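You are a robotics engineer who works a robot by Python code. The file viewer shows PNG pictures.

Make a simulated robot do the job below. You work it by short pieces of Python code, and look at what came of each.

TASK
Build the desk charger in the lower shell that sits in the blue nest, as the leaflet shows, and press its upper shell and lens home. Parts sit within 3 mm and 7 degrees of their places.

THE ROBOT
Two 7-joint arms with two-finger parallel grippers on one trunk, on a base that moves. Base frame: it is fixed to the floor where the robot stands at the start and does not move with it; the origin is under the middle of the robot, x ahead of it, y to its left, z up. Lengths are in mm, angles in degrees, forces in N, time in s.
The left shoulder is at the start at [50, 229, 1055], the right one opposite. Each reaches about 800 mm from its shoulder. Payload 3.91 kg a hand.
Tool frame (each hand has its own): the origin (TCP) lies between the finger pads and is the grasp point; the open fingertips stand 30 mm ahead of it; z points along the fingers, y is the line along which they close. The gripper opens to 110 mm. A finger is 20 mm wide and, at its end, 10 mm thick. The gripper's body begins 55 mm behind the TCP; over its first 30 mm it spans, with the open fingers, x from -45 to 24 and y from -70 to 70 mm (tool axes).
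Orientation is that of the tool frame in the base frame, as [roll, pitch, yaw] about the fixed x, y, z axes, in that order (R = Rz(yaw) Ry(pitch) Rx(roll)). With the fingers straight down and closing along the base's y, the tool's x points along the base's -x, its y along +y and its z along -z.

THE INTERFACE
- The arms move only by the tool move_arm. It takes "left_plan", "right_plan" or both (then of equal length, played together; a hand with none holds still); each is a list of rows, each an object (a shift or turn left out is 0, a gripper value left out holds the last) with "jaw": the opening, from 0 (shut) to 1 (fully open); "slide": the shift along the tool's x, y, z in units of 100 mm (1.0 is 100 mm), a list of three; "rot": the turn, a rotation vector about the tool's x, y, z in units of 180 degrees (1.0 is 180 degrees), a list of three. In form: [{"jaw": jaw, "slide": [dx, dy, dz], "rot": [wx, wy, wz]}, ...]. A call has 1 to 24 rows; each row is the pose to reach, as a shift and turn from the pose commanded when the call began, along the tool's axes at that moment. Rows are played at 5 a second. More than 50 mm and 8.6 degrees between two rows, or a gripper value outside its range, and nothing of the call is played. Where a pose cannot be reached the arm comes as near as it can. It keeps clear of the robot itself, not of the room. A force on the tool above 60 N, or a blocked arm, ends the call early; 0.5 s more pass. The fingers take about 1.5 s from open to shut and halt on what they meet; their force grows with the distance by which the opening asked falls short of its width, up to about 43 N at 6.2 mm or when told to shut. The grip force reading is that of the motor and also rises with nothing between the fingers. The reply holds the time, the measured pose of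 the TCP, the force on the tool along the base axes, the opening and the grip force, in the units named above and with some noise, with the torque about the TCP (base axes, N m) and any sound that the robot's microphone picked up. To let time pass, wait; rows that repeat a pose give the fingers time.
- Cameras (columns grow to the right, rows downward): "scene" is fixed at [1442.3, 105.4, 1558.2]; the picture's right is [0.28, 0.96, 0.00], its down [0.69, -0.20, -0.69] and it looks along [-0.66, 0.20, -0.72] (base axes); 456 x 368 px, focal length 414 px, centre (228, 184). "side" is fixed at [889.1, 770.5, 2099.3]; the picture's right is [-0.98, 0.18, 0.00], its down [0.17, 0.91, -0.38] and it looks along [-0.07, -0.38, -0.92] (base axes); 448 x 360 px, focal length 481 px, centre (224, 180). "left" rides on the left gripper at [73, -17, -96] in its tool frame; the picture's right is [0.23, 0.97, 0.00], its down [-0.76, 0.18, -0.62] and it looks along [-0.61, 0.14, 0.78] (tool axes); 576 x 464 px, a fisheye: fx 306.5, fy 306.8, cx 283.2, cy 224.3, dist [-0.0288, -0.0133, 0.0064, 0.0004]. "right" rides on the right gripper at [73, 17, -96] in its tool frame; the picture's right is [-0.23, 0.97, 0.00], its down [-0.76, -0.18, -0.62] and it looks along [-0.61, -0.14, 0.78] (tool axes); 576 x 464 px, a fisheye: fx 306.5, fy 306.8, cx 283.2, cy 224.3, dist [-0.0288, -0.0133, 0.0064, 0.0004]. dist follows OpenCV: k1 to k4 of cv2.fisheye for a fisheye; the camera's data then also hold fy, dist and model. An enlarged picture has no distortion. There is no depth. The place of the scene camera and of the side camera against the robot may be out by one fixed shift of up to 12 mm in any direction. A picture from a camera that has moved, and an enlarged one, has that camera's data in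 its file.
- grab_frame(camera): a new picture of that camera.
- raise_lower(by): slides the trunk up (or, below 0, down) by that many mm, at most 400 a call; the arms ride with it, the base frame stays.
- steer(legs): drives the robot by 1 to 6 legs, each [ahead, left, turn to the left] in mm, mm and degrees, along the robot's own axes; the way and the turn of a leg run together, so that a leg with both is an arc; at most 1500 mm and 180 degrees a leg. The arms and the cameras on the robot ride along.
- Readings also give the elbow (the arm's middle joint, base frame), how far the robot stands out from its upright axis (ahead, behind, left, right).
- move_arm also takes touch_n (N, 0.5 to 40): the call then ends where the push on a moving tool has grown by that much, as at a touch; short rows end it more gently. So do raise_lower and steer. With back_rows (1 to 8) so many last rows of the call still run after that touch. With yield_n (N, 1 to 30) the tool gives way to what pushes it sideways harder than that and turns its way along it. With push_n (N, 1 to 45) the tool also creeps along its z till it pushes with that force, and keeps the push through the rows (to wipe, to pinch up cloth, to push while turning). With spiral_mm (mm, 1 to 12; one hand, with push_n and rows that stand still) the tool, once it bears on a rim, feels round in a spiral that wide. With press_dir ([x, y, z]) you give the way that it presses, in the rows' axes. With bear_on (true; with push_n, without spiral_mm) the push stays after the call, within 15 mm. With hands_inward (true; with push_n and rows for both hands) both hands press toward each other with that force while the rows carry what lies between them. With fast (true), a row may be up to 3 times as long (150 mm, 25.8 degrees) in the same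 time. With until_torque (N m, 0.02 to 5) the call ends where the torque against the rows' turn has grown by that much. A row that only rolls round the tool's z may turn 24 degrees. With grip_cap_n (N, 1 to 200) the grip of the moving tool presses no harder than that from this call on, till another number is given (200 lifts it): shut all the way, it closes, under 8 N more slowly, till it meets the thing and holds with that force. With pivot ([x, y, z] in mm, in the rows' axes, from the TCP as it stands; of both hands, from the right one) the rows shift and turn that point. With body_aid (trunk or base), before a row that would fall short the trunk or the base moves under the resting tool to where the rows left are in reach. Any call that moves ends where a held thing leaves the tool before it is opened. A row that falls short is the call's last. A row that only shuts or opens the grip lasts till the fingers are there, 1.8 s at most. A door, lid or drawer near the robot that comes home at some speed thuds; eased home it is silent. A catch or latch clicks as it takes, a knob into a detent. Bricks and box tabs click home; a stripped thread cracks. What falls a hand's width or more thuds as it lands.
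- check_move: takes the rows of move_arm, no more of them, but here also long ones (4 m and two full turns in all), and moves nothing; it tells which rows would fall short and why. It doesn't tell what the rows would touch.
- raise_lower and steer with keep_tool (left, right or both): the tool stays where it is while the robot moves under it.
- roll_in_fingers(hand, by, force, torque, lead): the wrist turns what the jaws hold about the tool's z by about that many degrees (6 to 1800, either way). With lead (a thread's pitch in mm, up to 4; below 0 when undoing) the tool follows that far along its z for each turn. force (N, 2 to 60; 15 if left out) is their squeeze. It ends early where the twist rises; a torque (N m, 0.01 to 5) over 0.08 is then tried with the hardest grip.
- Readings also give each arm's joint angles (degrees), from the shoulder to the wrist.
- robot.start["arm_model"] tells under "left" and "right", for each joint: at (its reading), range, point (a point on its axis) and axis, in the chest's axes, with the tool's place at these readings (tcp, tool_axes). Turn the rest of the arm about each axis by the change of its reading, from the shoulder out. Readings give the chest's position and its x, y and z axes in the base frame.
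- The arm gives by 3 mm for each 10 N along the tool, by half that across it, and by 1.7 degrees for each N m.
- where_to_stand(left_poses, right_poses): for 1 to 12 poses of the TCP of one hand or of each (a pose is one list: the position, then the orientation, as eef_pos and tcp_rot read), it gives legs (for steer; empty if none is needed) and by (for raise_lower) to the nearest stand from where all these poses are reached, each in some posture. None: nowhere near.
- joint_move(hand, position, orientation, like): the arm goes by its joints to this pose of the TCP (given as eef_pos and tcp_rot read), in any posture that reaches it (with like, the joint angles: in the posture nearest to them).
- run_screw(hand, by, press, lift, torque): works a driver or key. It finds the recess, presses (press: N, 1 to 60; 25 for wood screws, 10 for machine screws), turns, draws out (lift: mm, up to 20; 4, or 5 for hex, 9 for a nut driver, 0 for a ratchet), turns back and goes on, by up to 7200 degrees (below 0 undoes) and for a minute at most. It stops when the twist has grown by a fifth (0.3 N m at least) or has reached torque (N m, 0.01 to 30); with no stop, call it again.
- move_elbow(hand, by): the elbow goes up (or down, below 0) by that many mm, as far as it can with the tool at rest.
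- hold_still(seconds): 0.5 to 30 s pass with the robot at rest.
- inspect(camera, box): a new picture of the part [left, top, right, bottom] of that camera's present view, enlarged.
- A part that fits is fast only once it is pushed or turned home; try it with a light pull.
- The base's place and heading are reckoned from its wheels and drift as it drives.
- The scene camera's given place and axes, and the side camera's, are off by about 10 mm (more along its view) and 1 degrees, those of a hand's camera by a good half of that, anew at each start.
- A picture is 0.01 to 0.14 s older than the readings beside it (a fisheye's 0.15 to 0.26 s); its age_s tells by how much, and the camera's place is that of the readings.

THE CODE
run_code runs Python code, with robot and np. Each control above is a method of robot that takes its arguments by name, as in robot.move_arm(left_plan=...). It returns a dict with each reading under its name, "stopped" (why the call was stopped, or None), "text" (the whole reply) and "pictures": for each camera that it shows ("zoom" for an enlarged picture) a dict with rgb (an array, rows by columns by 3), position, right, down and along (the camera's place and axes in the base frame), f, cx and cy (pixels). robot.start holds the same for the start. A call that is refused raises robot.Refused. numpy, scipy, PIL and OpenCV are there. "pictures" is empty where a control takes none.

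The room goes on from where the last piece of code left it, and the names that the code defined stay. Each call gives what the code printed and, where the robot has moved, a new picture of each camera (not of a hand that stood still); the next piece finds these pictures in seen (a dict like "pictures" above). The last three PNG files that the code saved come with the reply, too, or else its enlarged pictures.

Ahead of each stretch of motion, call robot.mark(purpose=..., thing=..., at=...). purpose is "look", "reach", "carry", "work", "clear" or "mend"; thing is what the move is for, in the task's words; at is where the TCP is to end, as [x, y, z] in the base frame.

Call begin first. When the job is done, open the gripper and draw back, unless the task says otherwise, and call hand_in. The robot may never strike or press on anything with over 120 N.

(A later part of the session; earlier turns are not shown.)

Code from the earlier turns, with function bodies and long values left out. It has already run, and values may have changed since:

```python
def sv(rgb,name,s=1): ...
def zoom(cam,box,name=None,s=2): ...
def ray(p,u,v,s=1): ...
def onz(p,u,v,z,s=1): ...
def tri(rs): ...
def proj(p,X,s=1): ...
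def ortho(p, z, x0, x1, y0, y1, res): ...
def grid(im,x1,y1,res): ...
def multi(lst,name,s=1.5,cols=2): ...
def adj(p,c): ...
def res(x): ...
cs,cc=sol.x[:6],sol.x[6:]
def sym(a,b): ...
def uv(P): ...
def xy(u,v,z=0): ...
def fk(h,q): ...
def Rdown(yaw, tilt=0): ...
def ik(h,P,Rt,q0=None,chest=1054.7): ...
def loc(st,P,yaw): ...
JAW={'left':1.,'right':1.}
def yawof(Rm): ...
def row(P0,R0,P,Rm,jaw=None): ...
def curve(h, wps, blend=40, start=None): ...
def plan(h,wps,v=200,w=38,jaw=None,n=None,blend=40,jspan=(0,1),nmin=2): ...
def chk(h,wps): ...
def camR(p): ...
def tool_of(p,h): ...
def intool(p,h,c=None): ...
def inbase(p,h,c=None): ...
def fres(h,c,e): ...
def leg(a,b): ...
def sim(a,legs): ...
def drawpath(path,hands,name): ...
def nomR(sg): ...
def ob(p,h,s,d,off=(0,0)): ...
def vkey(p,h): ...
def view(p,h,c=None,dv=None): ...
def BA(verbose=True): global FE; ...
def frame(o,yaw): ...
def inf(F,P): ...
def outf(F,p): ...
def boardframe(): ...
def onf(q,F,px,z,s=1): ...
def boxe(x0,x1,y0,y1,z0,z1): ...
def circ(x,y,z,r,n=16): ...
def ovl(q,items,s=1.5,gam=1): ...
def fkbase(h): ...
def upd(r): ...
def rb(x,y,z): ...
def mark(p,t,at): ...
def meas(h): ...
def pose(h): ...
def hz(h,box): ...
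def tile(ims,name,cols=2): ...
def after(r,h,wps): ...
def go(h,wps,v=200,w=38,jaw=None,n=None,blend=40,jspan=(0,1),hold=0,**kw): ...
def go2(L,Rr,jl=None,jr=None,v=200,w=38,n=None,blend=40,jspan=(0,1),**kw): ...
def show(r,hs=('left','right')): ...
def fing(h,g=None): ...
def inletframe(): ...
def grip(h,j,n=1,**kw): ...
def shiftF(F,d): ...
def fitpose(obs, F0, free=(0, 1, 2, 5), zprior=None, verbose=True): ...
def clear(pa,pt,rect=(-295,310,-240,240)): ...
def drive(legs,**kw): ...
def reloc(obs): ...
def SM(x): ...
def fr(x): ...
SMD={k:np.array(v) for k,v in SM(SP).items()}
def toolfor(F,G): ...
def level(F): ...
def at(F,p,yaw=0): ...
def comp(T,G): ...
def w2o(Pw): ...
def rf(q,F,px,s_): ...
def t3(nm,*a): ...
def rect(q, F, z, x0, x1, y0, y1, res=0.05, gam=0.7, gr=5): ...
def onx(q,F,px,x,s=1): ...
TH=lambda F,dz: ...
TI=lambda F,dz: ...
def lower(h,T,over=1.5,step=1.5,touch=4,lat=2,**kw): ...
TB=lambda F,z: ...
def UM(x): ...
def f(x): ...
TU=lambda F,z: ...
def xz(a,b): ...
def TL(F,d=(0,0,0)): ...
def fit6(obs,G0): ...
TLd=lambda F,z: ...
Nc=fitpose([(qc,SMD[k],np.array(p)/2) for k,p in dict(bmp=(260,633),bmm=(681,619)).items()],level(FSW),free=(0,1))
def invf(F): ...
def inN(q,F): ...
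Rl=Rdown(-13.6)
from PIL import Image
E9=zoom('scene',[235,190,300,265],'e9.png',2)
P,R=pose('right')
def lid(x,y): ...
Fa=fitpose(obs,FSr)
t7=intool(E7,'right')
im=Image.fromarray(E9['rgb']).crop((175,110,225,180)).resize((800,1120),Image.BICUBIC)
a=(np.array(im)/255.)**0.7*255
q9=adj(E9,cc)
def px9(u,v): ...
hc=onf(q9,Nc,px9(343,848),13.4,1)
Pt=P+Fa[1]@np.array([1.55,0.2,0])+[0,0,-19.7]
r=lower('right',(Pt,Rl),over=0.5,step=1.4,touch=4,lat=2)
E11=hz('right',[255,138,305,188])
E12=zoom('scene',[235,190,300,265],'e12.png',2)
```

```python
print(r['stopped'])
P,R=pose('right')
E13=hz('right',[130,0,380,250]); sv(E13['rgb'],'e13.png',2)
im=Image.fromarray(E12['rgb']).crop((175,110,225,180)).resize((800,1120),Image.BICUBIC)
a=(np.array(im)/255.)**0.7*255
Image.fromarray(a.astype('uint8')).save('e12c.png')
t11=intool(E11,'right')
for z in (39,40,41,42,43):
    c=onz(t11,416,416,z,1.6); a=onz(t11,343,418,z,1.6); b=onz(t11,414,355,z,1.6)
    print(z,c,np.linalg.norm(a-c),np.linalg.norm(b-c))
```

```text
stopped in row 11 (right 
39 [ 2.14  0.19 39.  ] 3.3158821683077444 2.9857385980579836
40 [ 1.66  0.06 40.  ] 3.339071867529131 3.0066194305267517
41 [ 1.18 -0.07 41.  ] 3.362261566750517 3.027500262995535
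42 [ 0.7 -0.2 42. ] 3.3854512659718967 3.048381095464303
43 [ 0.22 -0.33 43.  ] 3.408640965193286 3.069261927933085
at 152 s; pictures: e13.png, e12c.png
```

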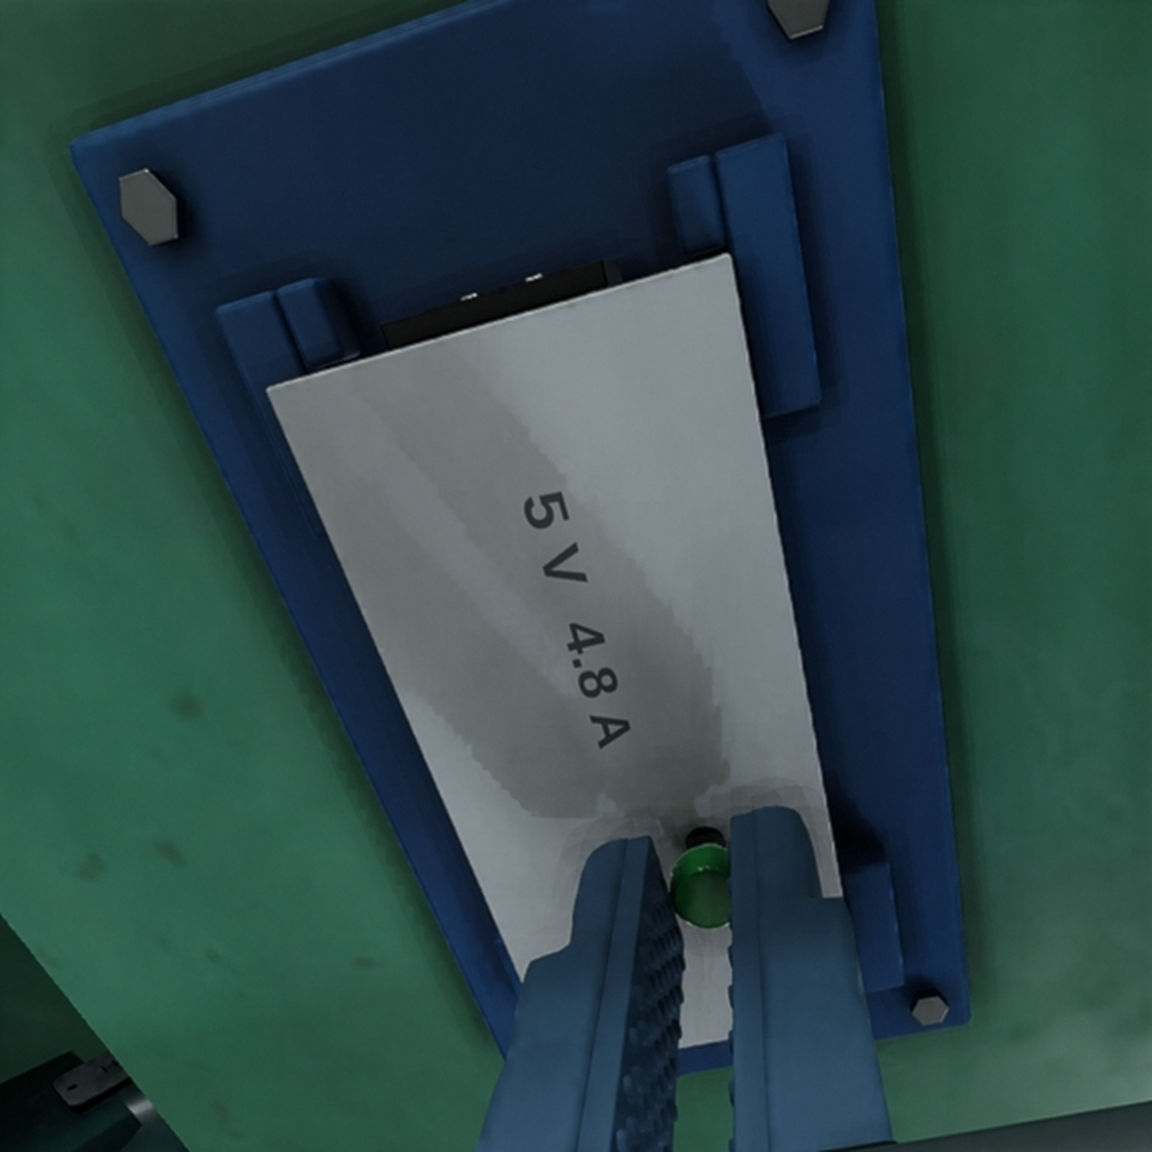

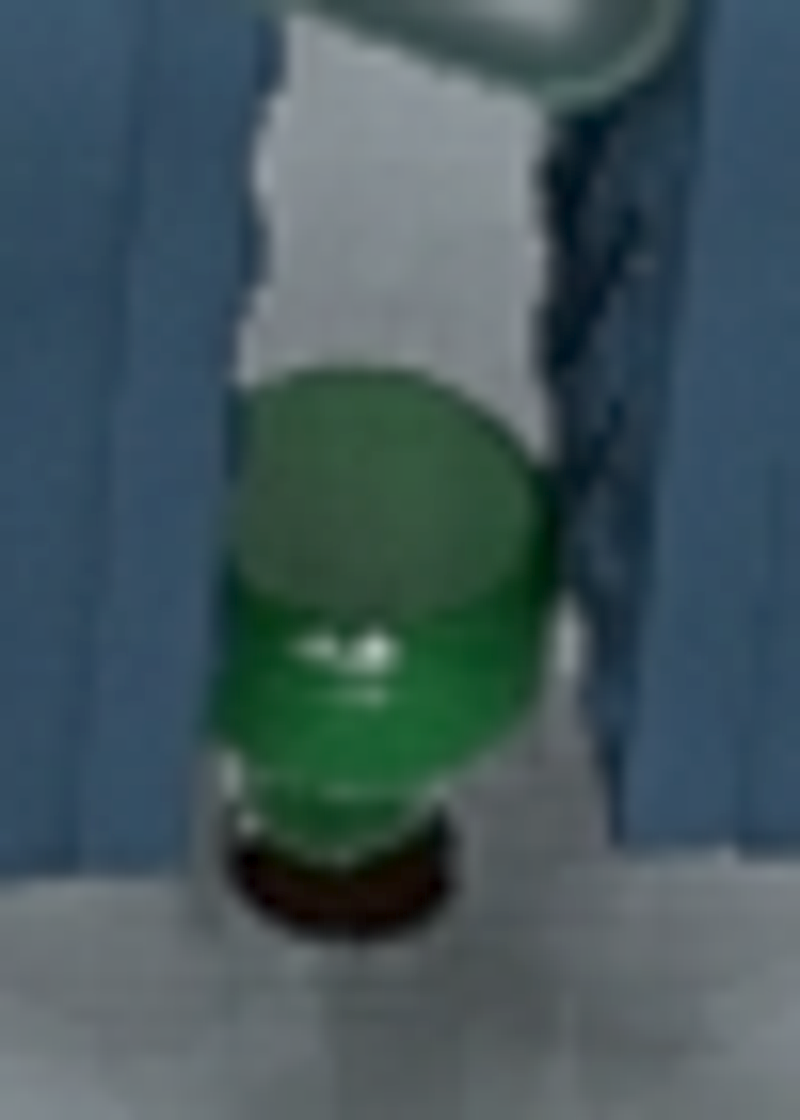

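```python
v13=view(E13,'right')
obs=[(v13,SMD['bmm'],np.array([149,207])/2),(v13,SMD['bpp'],np.array([930,1009])/2),
     (v13,lid(-54.83,-28.85),np.array([266,389])/2),(v13,lid(-54.83,28.85),np.array([731,254])/2),(v13,lid(16.04,8.98),np.array([705,845])/2)]
Fc=fitpose(obs,Fa); h=Fc[0]+Fc[1]@lid(16.04,8.98); print('hole',h,R.T@(h-P))
q12=adj(E12,cc)
hc=onf(q12,Nc,px9(343,848),13.4,1)
for z in (13,14,15,16,17):
    l=onf(q12,Nc,px9(378,495),13.4+z,1)
    c=onz(t11,416,417,25.3+z,1.6); lt=onz(t11,422,604,25.3,1.6)
    print(z,'scene',l-hc,'hand',Fc[1].T@R@(lt-c))
for z in (0,1,2):
    print('tip',z,onf(q12,Nc,px9(325,820),13.4+z,1)-hc)
```

```text
fit [953.07 351.17 825.1 ] yaw 166.21 tilt [0. 0.] rms 1.02 max 1.8
hole [935.11 345.72 838.5 ] [ 0.73  0.04 41.64]
13 scene [ 2.35 -0.37 13.  ] hand [ 2.26 -0.13 13.  ]
14 scene [ 1.54 -0.22 14.  ] hand [ 1.78 -0.01 14.  ]
15 scene [ 0.73 -0.07 15.  ] hand [ 1.3   0.12 15.  ]
16 scene [-0.07  0.08 16.  ] hand [ 0.81  0.25 16.  ]
17 scene [-0.88  0.23 17.  ] hand [ 0.33  0.38 17.  ]
tip 0 [1.03 0.41 0.  ]
tip 1 [0.24 0.56 1.  ]
tip 2 [-0.55  0.7   2.  ]
at 152 s; pictures: none, as the robot has not moved
```

```python
P,R=pose('right')
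P2=P+Fc[1]@np.array([-1.9,0,0])+[0,0,0.5]
mark('mend','green lens',P2)
r=go('right',[(P+[0,0,0.6],Rl),(P2,Rl)],n=2,blend=0.3,hold=2)
E14=hz('right',[255,138,305,188]); sv(E14['rgb'],'e14.png',1.6)
E15=zoom('scene',[235,190,300,265])
im=Image.fromarray(E15['rgb']).crop((175,110,225,180)).resize((800,1120),Image.BICUBIC)
a=(np.array(im)/255.)**0.7*255
Image.fromarray(a.astype('uint8')).save('e15c.png')
```

```text
right raw [936.4 345.9 879.8] fk [936.66 344.57 880.02] cmd [936.26 345.47 880.64] yaw -13.10 F [-0.2, 0.6, -0.3] T [0.0, 0.02, 0.01] gap 10.5 grip 23.4 q [ 93.  -1. -93.  94. -87.  87.   4.] elb 1088.2
t 153.1 chest z 1070.8 stopped: None {'left_mean force': [-0.07, 0.02, 0.17], 'right_mean force': [-0.02, 0.1, 0.25]}
at 153 s; pictures: scene, side, e14.png, e15c.png
```

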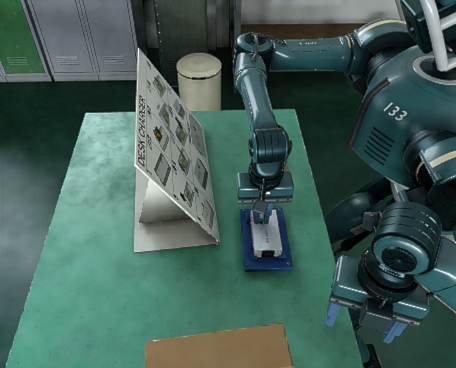

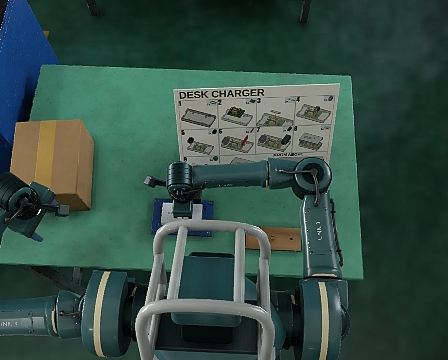

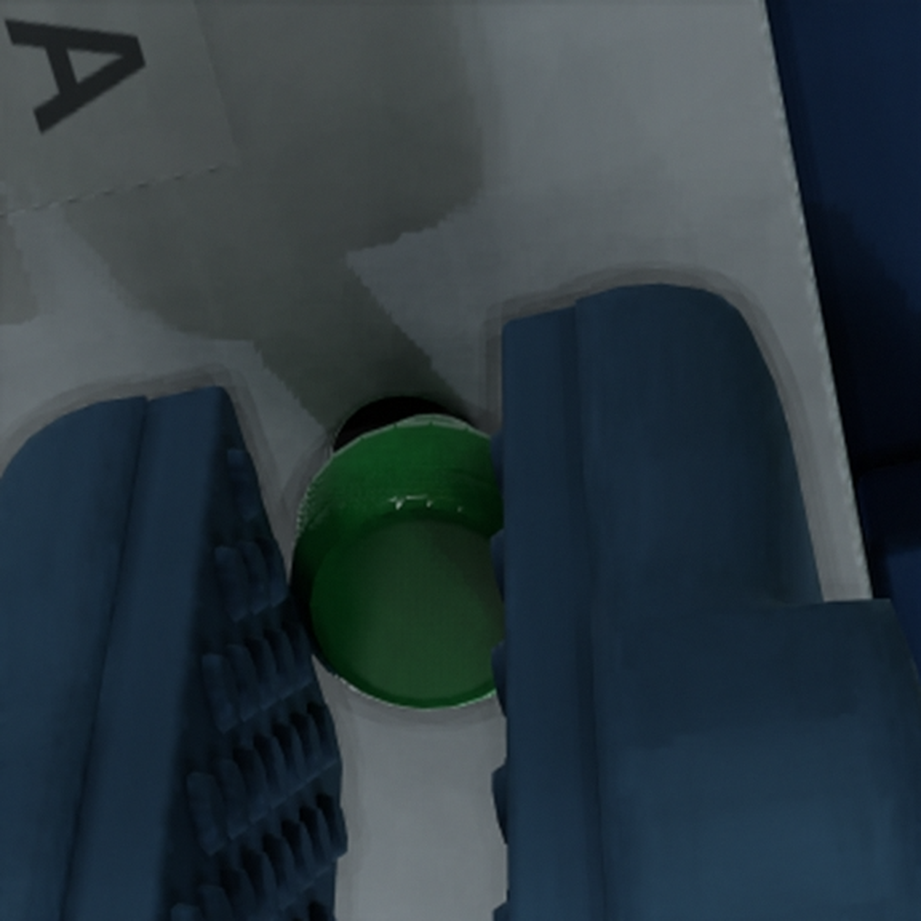

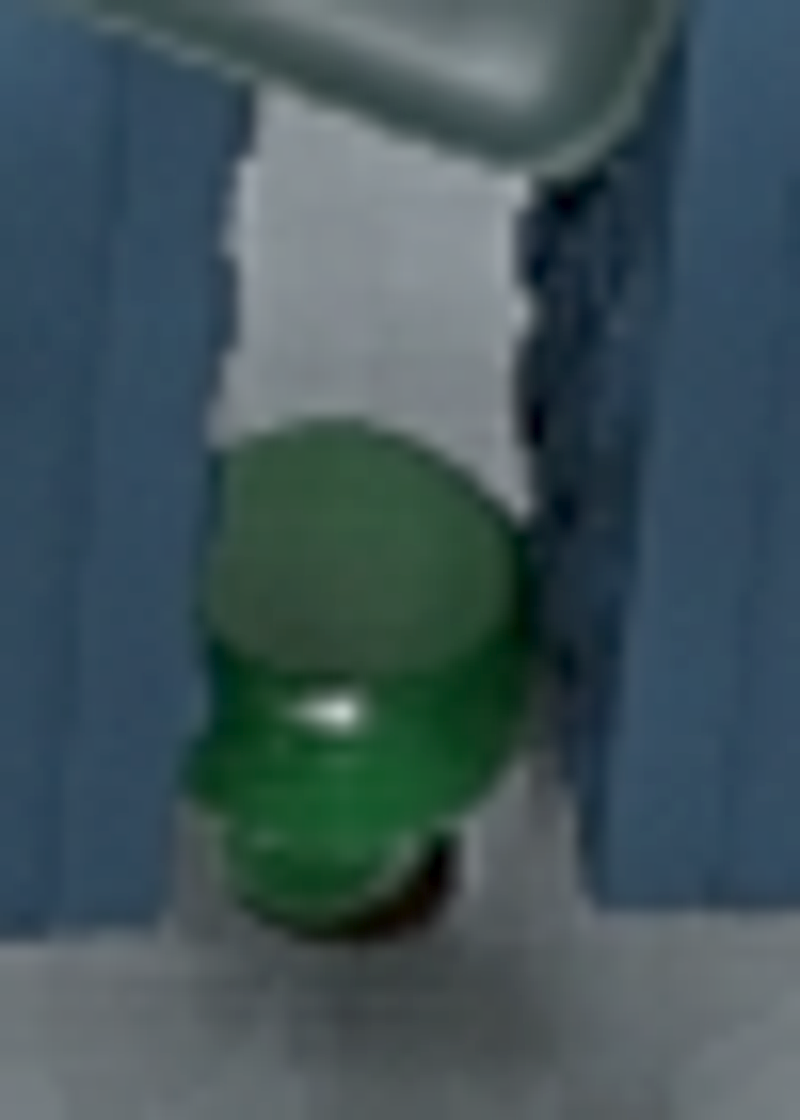

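```python
t14=intool(E14,'right'); print(onz(t14,404,458,39.5,1.6), onz(t14,404,458,41,1.6))
P,R=pose('right')
Pt=P+Fc[1]@np.array([0.1,-0.5,0])+[0,0,-9.5]
mark('carry','green lens',Pt)
r=lower('right',(Pt,Rl),over=0.5,step=1.2,touch=6,lat=1)
print(r['text'][:300])
E16=hz('right',[255,138,305,188]); sv(E16['rgb'],'e16.png',1.6)
E17=zoom('scene',[235,190,300,265])
def crop17(E,name):
    im=Image.fromarray(E['rgb']).crop((165,120,235,190)).resize((1120,1120),Image.BICUBIC)
    a=(np.array(im)/255.)**0.7*255
    Image.fromarray(a.astype('uint8')).save(name)
crop17(E17,'e17c.png')
```

```text
[-0.02 -0.91 39.5 ] [-0.76 -1.12 41.  ]
right raw [936.9 345.3 873. ] fk [936.67 345.41 872.58] cmd [936.28 345.98 870.64] yaw -13.20 F [-0.6, 0.5, 3.3] T [0.03, 0.06, 0.01] gap 10.5 grip 23.8 q [ 92.  -1. -94.  94. -88.  86.   4.] elb 1083.7
t 155.3 chest z 1070.9 stopped: None {'heard': 'snap'}
sank [-0.   -0.84  7.43] of 9.5
time_s: 155.3
left_eef_pos: [1268.6, 368.0, 1021.8]
left_tcp_rot: [-180.0, 0.2, 146.1]
left_force: [-0.4, 0.0, 0.9]
left_ft_torque: [0.0, 0.0, 0.01]
left_finger_gap: 70.0
left_grip_force: 0.1
left_joint angles: [93.7, 99.7, -61.9, 127.6, -70.0, 115.1, -78.1]
left_elbow: [1449.2, 568.6, 1076.8]
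right
at 155 s; pictures: scene, right, side, e16.png, e17c.png
```

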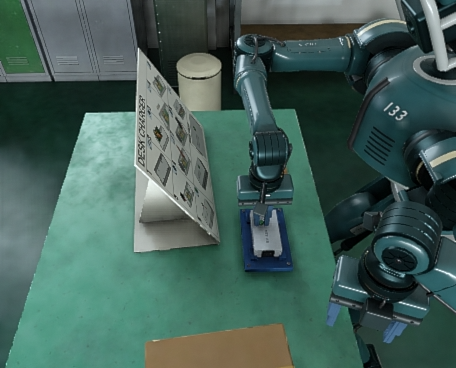

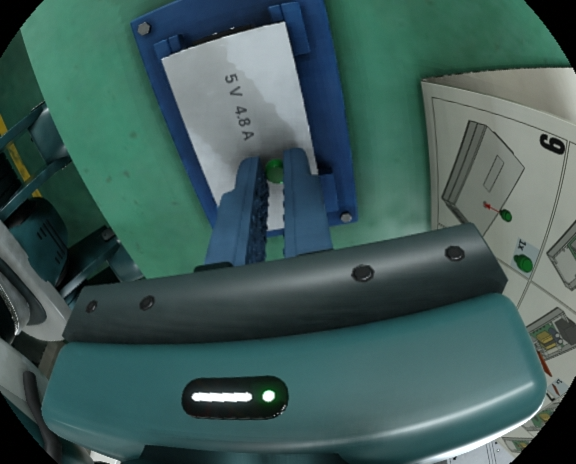

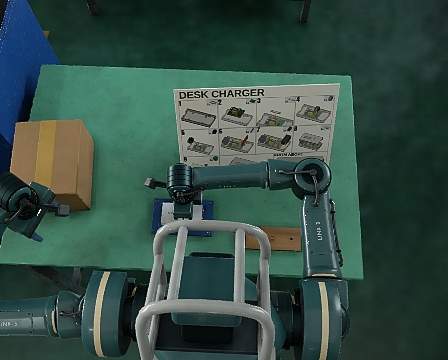

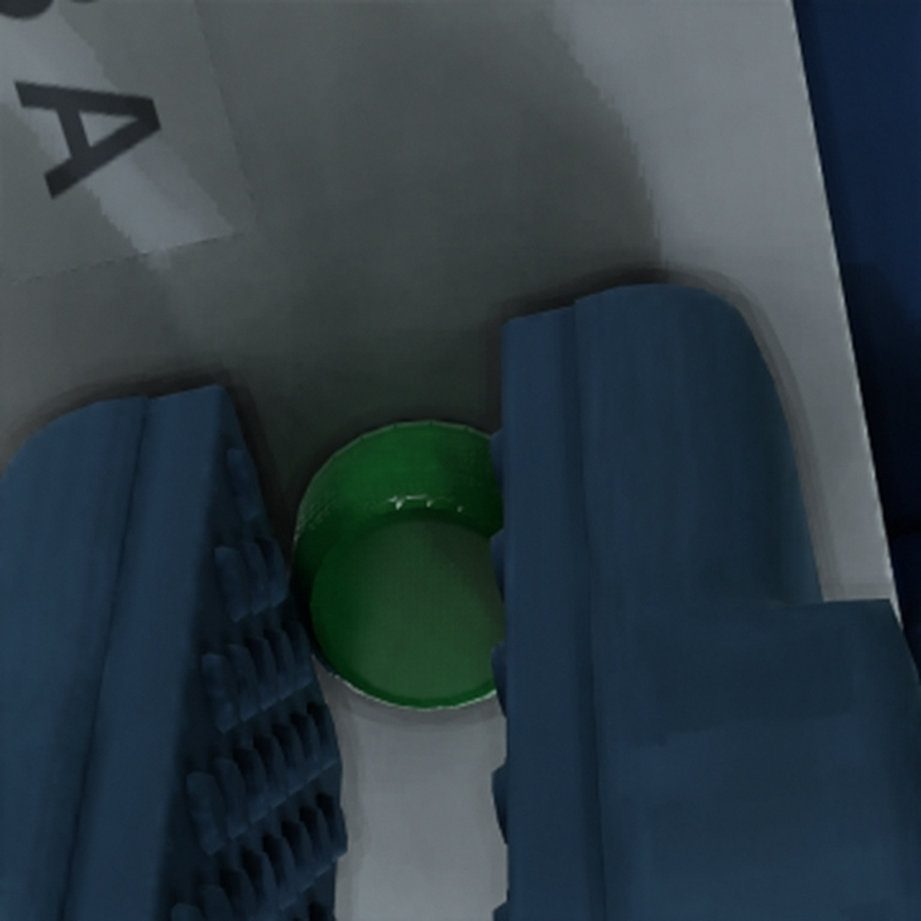

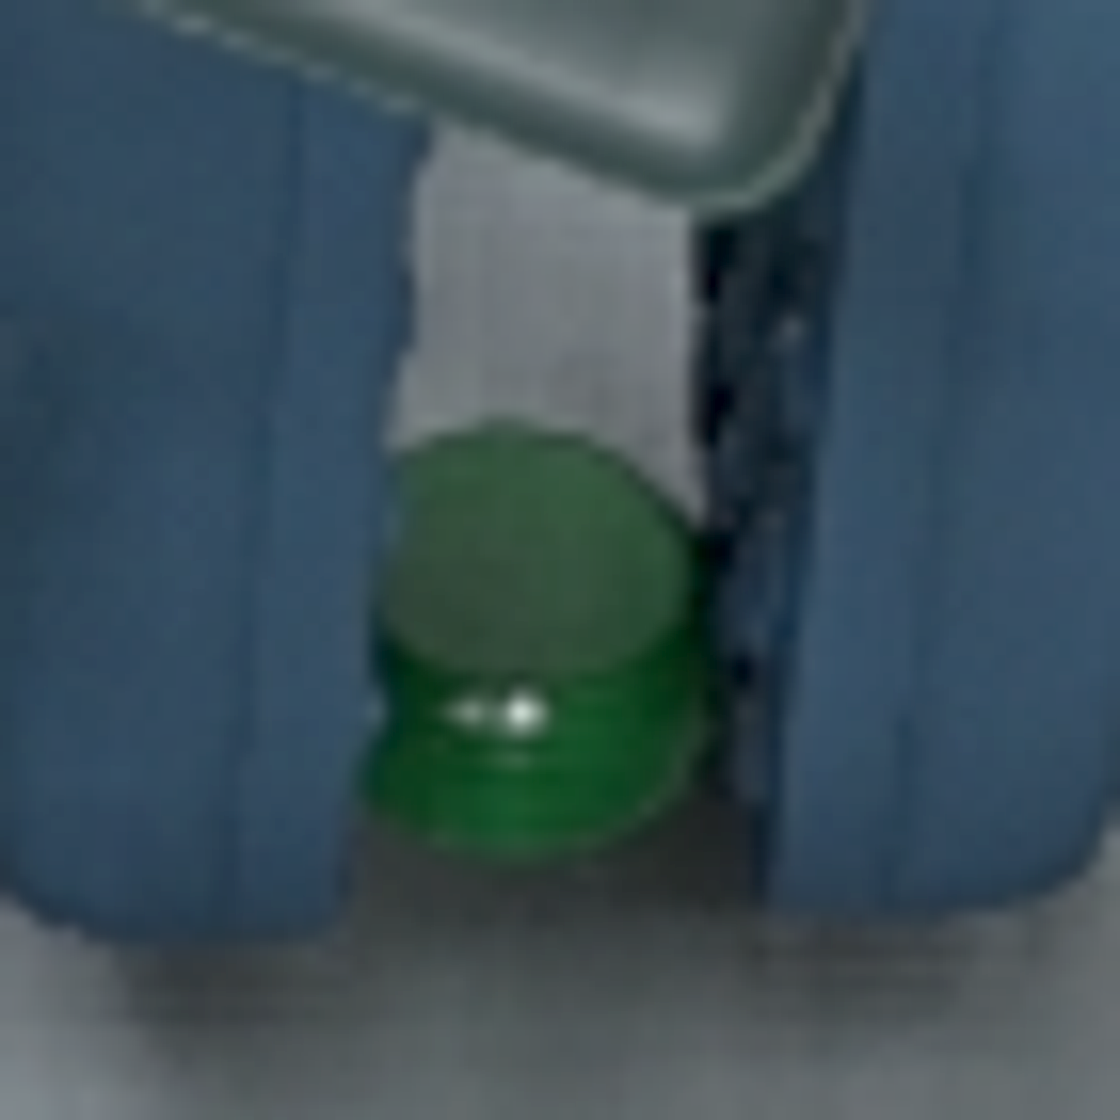

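```python
P,R=pose('right')
mark('work','green lens',P+[0,0,-1])
f0=fkbase('right')[0]
r=go('right',[(P+[0,0,-4],Rl)],n=4,hold=2,touch_n=18)
print(fkbase('right')[0]-f0)
E18=hz('right',[255,138,305,188]); sv(E18['rgb'],'e18.png',1.6)
```

```text
right raw [937.4 345.5 871.8] fk [936.22 346.75 872.97] cmd [936.28 345.98 866.64] yaw -13.20 F [-1.1, 0.0, 11.7] T [0.0, 0.06, 0.0] gap 10.5 grip 24.0 q [ 92.  -1. -94.  94. -88.  86.   4.] elb 1084.2
t 156.7 chest z 1072.2 stopped: None {'left_mean force': [0.1, 0.12, 0.04], 'right_mean force': [-0.87, 0.68, 12.56]}
[-0.45  1.33  0.39]
at 157 s; pictures: scene, side, e18.png
```

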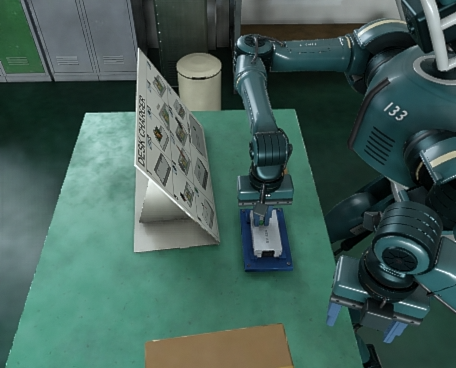

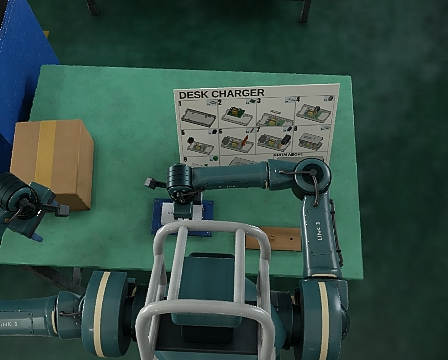

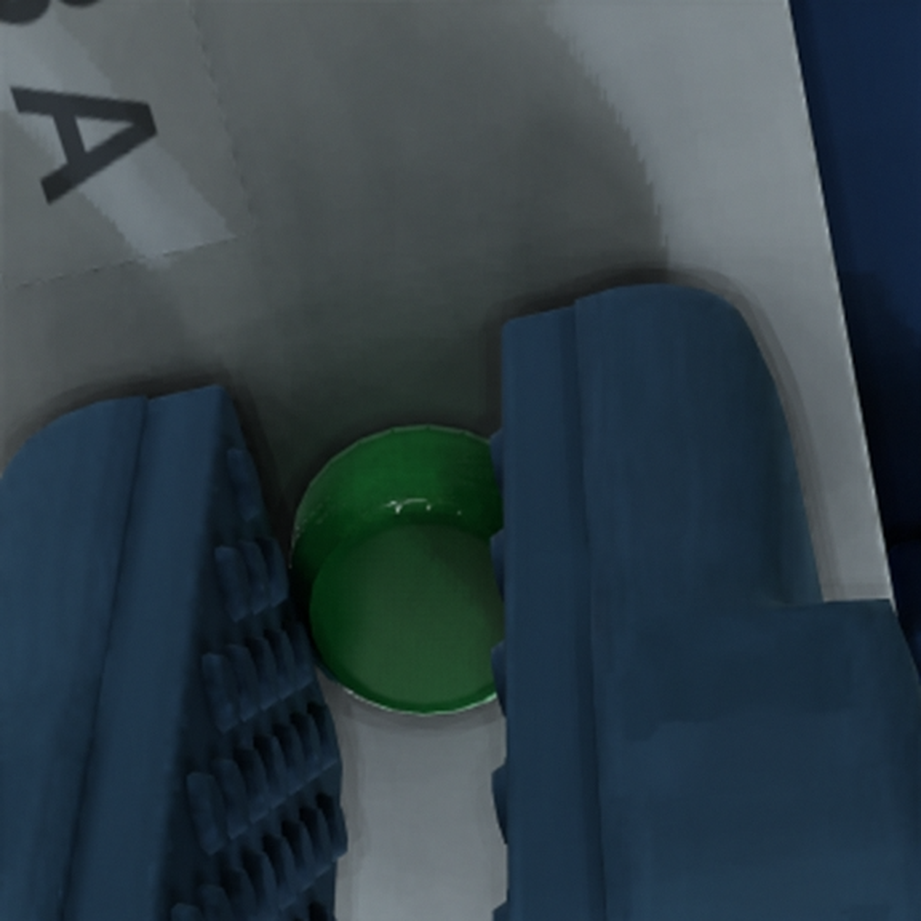

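```python
P,R=pose('right')
Pe=np.array([925.,390.,1000.])
mark('clear','green lens',Pe)
P1=np.array([P[0],P[1],872.6])
r=go('right',[(P1,Rl)],n=1)
r=grip('right',30,grip_cap_n=200)
r=go('right',[(P1+[0,0,55],Rl),(Pe,Rl)],v=170,blend=30,jaw=70,jspan=(0.25,1),hold=2)
print(r.get('heard'))
E19=hz('right',[190,0,390,200]); sv(E19['rgb'],'e19.png',2)
E20=zoom('scene',[235,200,300,275],'e20.png',2)
E21=zoom('side',[170,80,345,190],'e21.png',3)
```

```text
right raw [937.5 345.5 872.3] fk [937.55 345.73 872.41] cmd [936.28 345.98 872.6 ] yaw -13.10 F [0.0, -0.3, -1.7] T [-0.01, -0.01, 0.03] gap 10.5 grip 23.0 q [ 92.  -1. -94.  94. -88.  86.   4.] elb 1082.7
t 157.5 chest z 1070.9 stopped: None {}
Traceback (most recent call last):
  File "code113", line 6, in <module>
    r=grip('right',30,grip_cap_n=200)
  File "code23", line 5, in grip
    r=upd(robot.move_arm(**{h+'_plan':[{'jaw':float(j)}]*n},**kw));JAW[h]=j;show(r,[h]);return r
          ~~~~~~~~~~~~~~^^^^^^^^^^^^^^^^^^^^^^^^^^^^^^^^^^^^^^^^^
Refused: 30.0 is not a number from 0 to 1
at 157 s; pictures: scene, side
```

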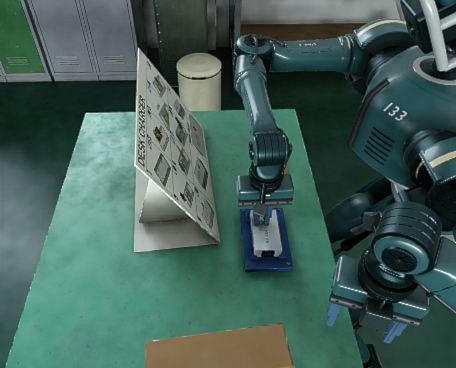

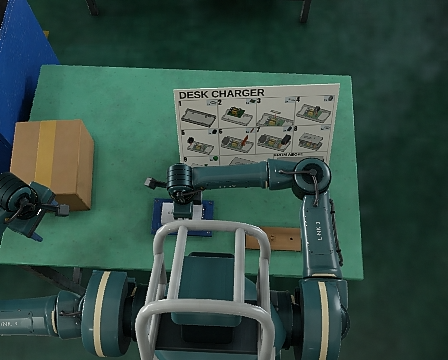

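```python
print(JAW)
r=grip('right',30/110,grip_cap_n=200)
r=go('right',[(P1+[0,0,55],Rl),(Pe,Rl)],v=170,blend=30,jaw=70/110,jspan=(0.25,1),hold=2)
print(r.get('heard'))
E19=hz('right',[190,0,390,200]); sv(E19['rgb'],'e19.png',2)
E20=zoom('scene',[235,200,300,275],'e20.png',2)
E21=zoom('side',[170,80,345,190],'e21.png',3)
```

```text
{'left': 0.6363636363636364, 'right': 0}
right raw [937.3 346.9 872.5] fk [937.47 345.47 873.18] cmd [936.28 345.98 872.6 ] yaw -13.10 F [0.3, -0.5, 0.4] T [-0.01, -0.01, 0.0] gap 30.3 grip 0.0 q [ 92.  -1. -94.  94. -88.  86.   4.] elb 1082.7
t 158.0 chest z 1071.1 stopped: None {'left_mean force': [-0.08, -0.05, 0.1], 'right_mean force': [0.36, 0.08, -0.46]}
right raw [ 925.1  389.9 1002. ] fk [ 925.38  389.45 1001.36] cmd [ 925.  390. 1000.] yaw -13.20 F [-1.3, 0.8, 0.3] T [0.01, -0.02, 0.03] gap 69.8 grip 0.0 q [104.   3. -80. 102. -74.  97.  10.] elb 1147.5
t 159.8 chest z 1071.1 stopped: None {'left_mean force': [-0.54, 0.08, -0.35], 'right_mean force': [0.05, 0.26, -0.02]}
None
at 160 s; pictures: scene, right, side, e19.png, e20.png, e21.png
```

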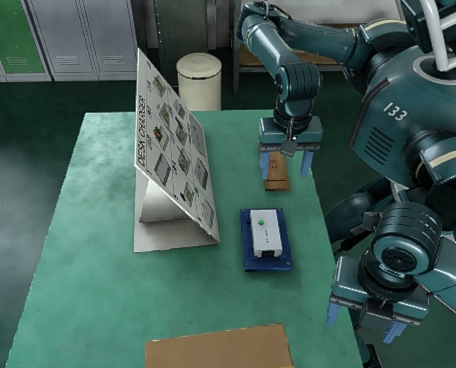

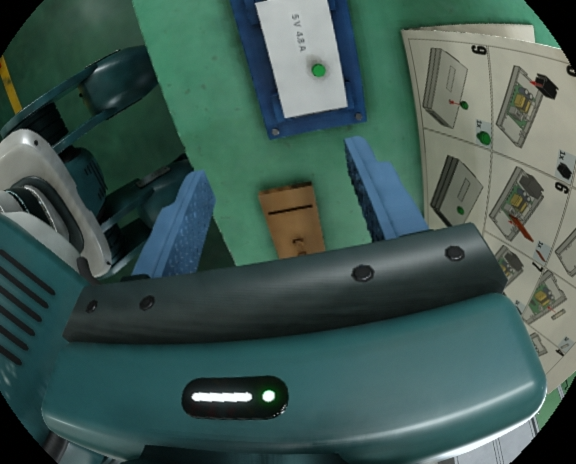

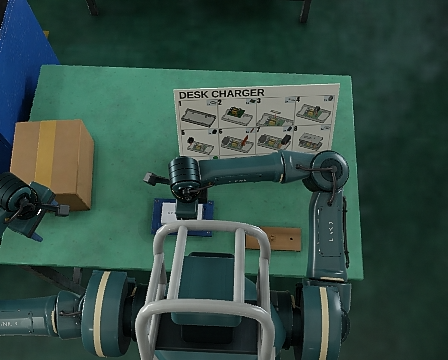

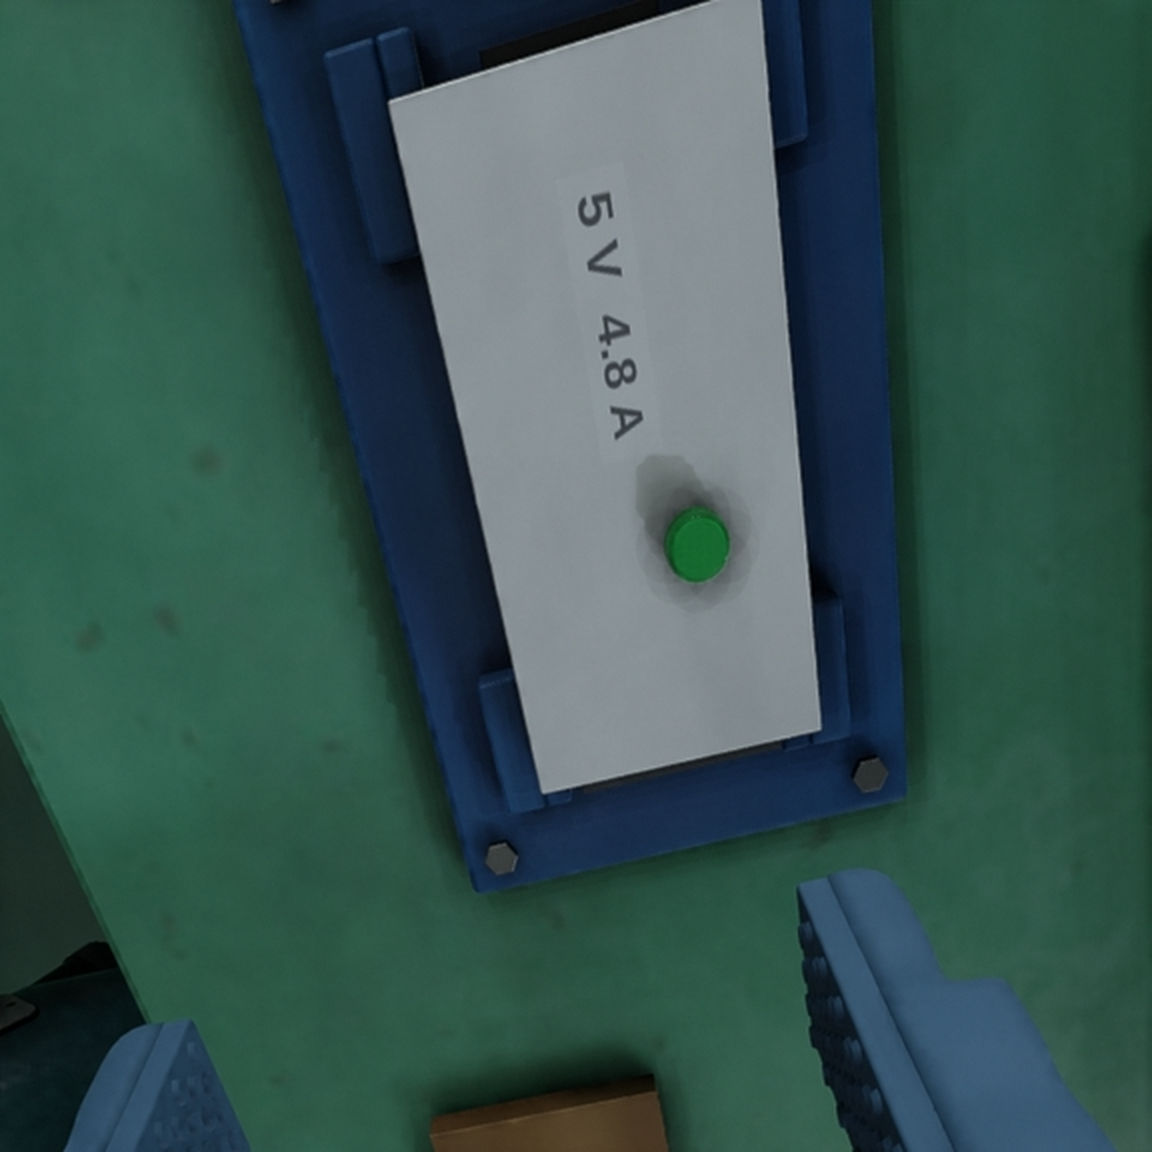

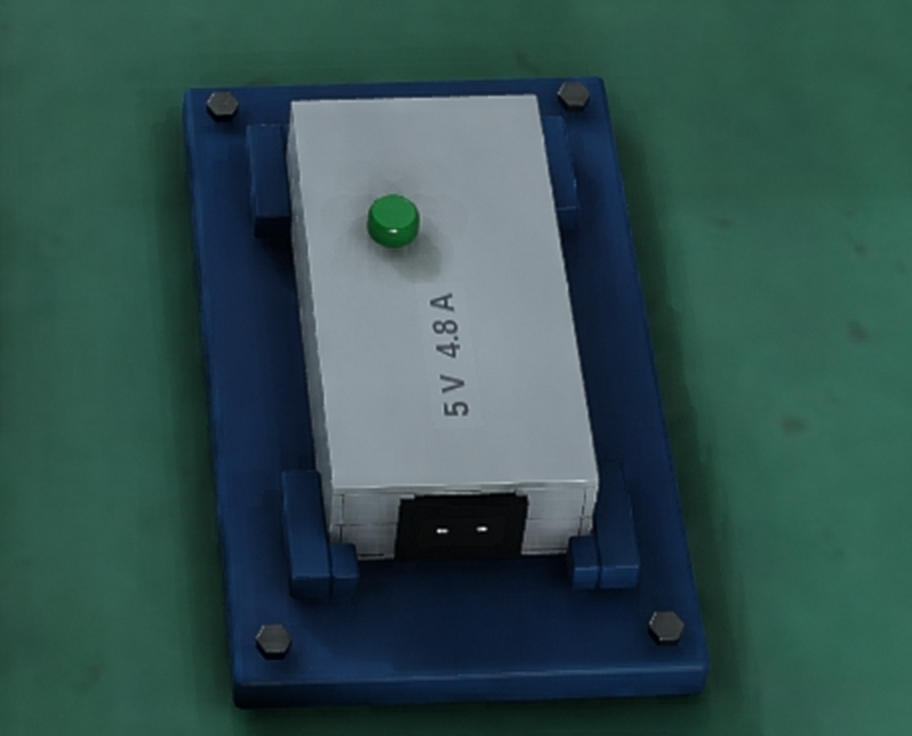

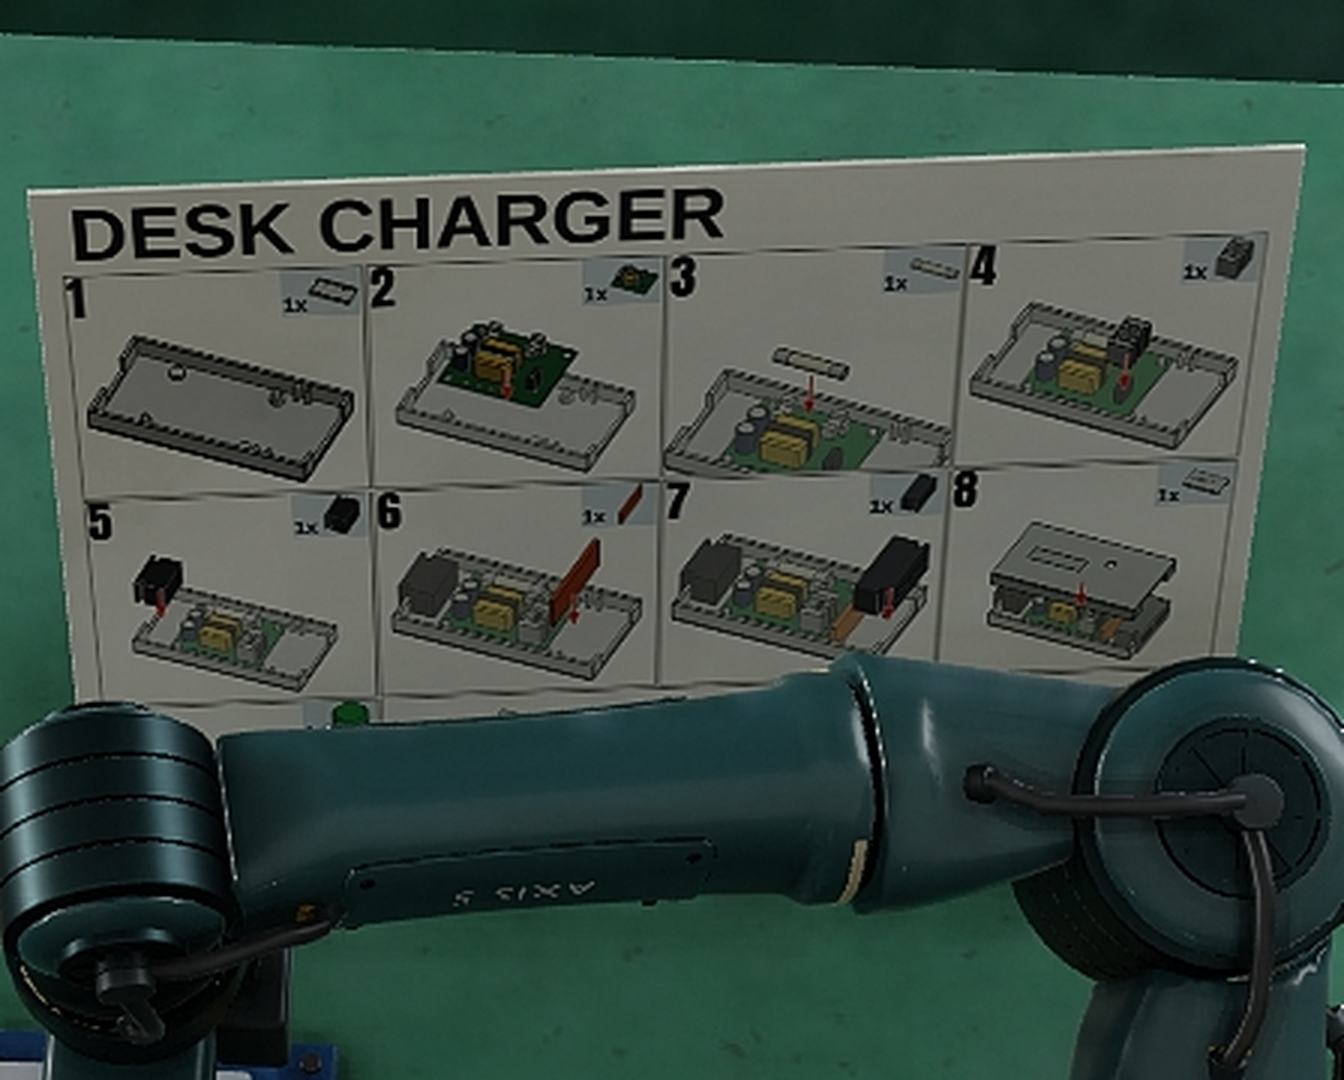

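```python
q20=adj(E20,cc)
hc=onf(q20,Nc,np.array([392,228])/2,13.4,1)
for z in (5,6,7,8): print(z,onf(q20,Nc,np.array([394,211])/2,13.4+z,1)-hc)
for nm,px,xy in [('pp',(292,101),(54.83,28.85)),('pm',(536,96),(54.83,-28.85)),('mm',(597,481),(-54.83,-28.85)),('mp',(331,488),(-54.83,28.85))]:
    print(nm,onf(q20,Nc,np.array(px)/2,13.4,1))
v19=view(E19,'right')
Fn=fitpose([(v19,SMD['bpm'],np.array([501,858])/2),(v19,SMD['bpp'],np.array([870,774])/2),(v19,lid(54.83,-28.85),np.array([542,793])/2),(v19,lid(54.83,28.85),np.array([821,728])/2),(v19,lid(-54.83,-28.85),np.array([389,101])/2)],Fa)
print('lens top in shell frame',onf(v19,Fn,np.array([697,549])/2,13.4+6.6,1))
E22=hz('right',[405,30,576,240]); sv(np.rot90(E22['rgb']).copy(),'e22.png',2)
```

```text
5 [ 0.93 -0.22  5.  ]
6 [ 0.14 -0.07  6.  ]
7 [-0.66  0.08  7.  ]
8 [-1.45  0.23  8.  ]
pp [56.45 28.53 13.4 ]
pm [ 55.64 -28.87  13.4 ]
mm [-53.33 -28.15  13.4 ]
mp [-52.72  29.52  13.4 ]
fit [953.25 351.76 824.19] yaw 166.33 tilt [0. 0.] rms 0.26 max 0.5
lens top in shell frame [16.18  9.07 20.  ]
at 160 s; pictures: e22.png
```

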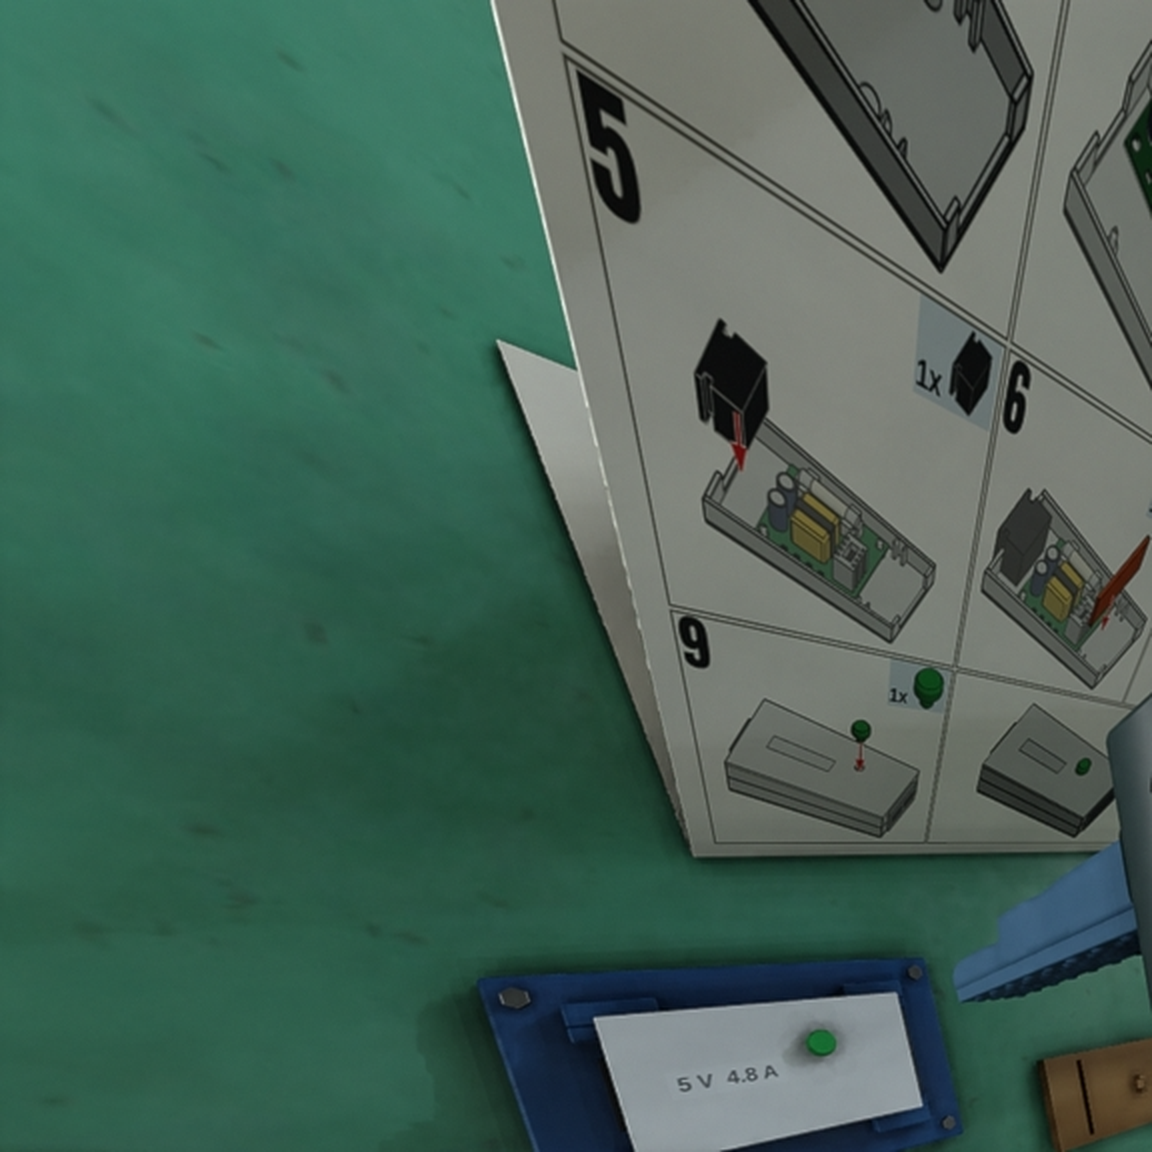

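Request:
hand_in()

```text
Handed in.
```

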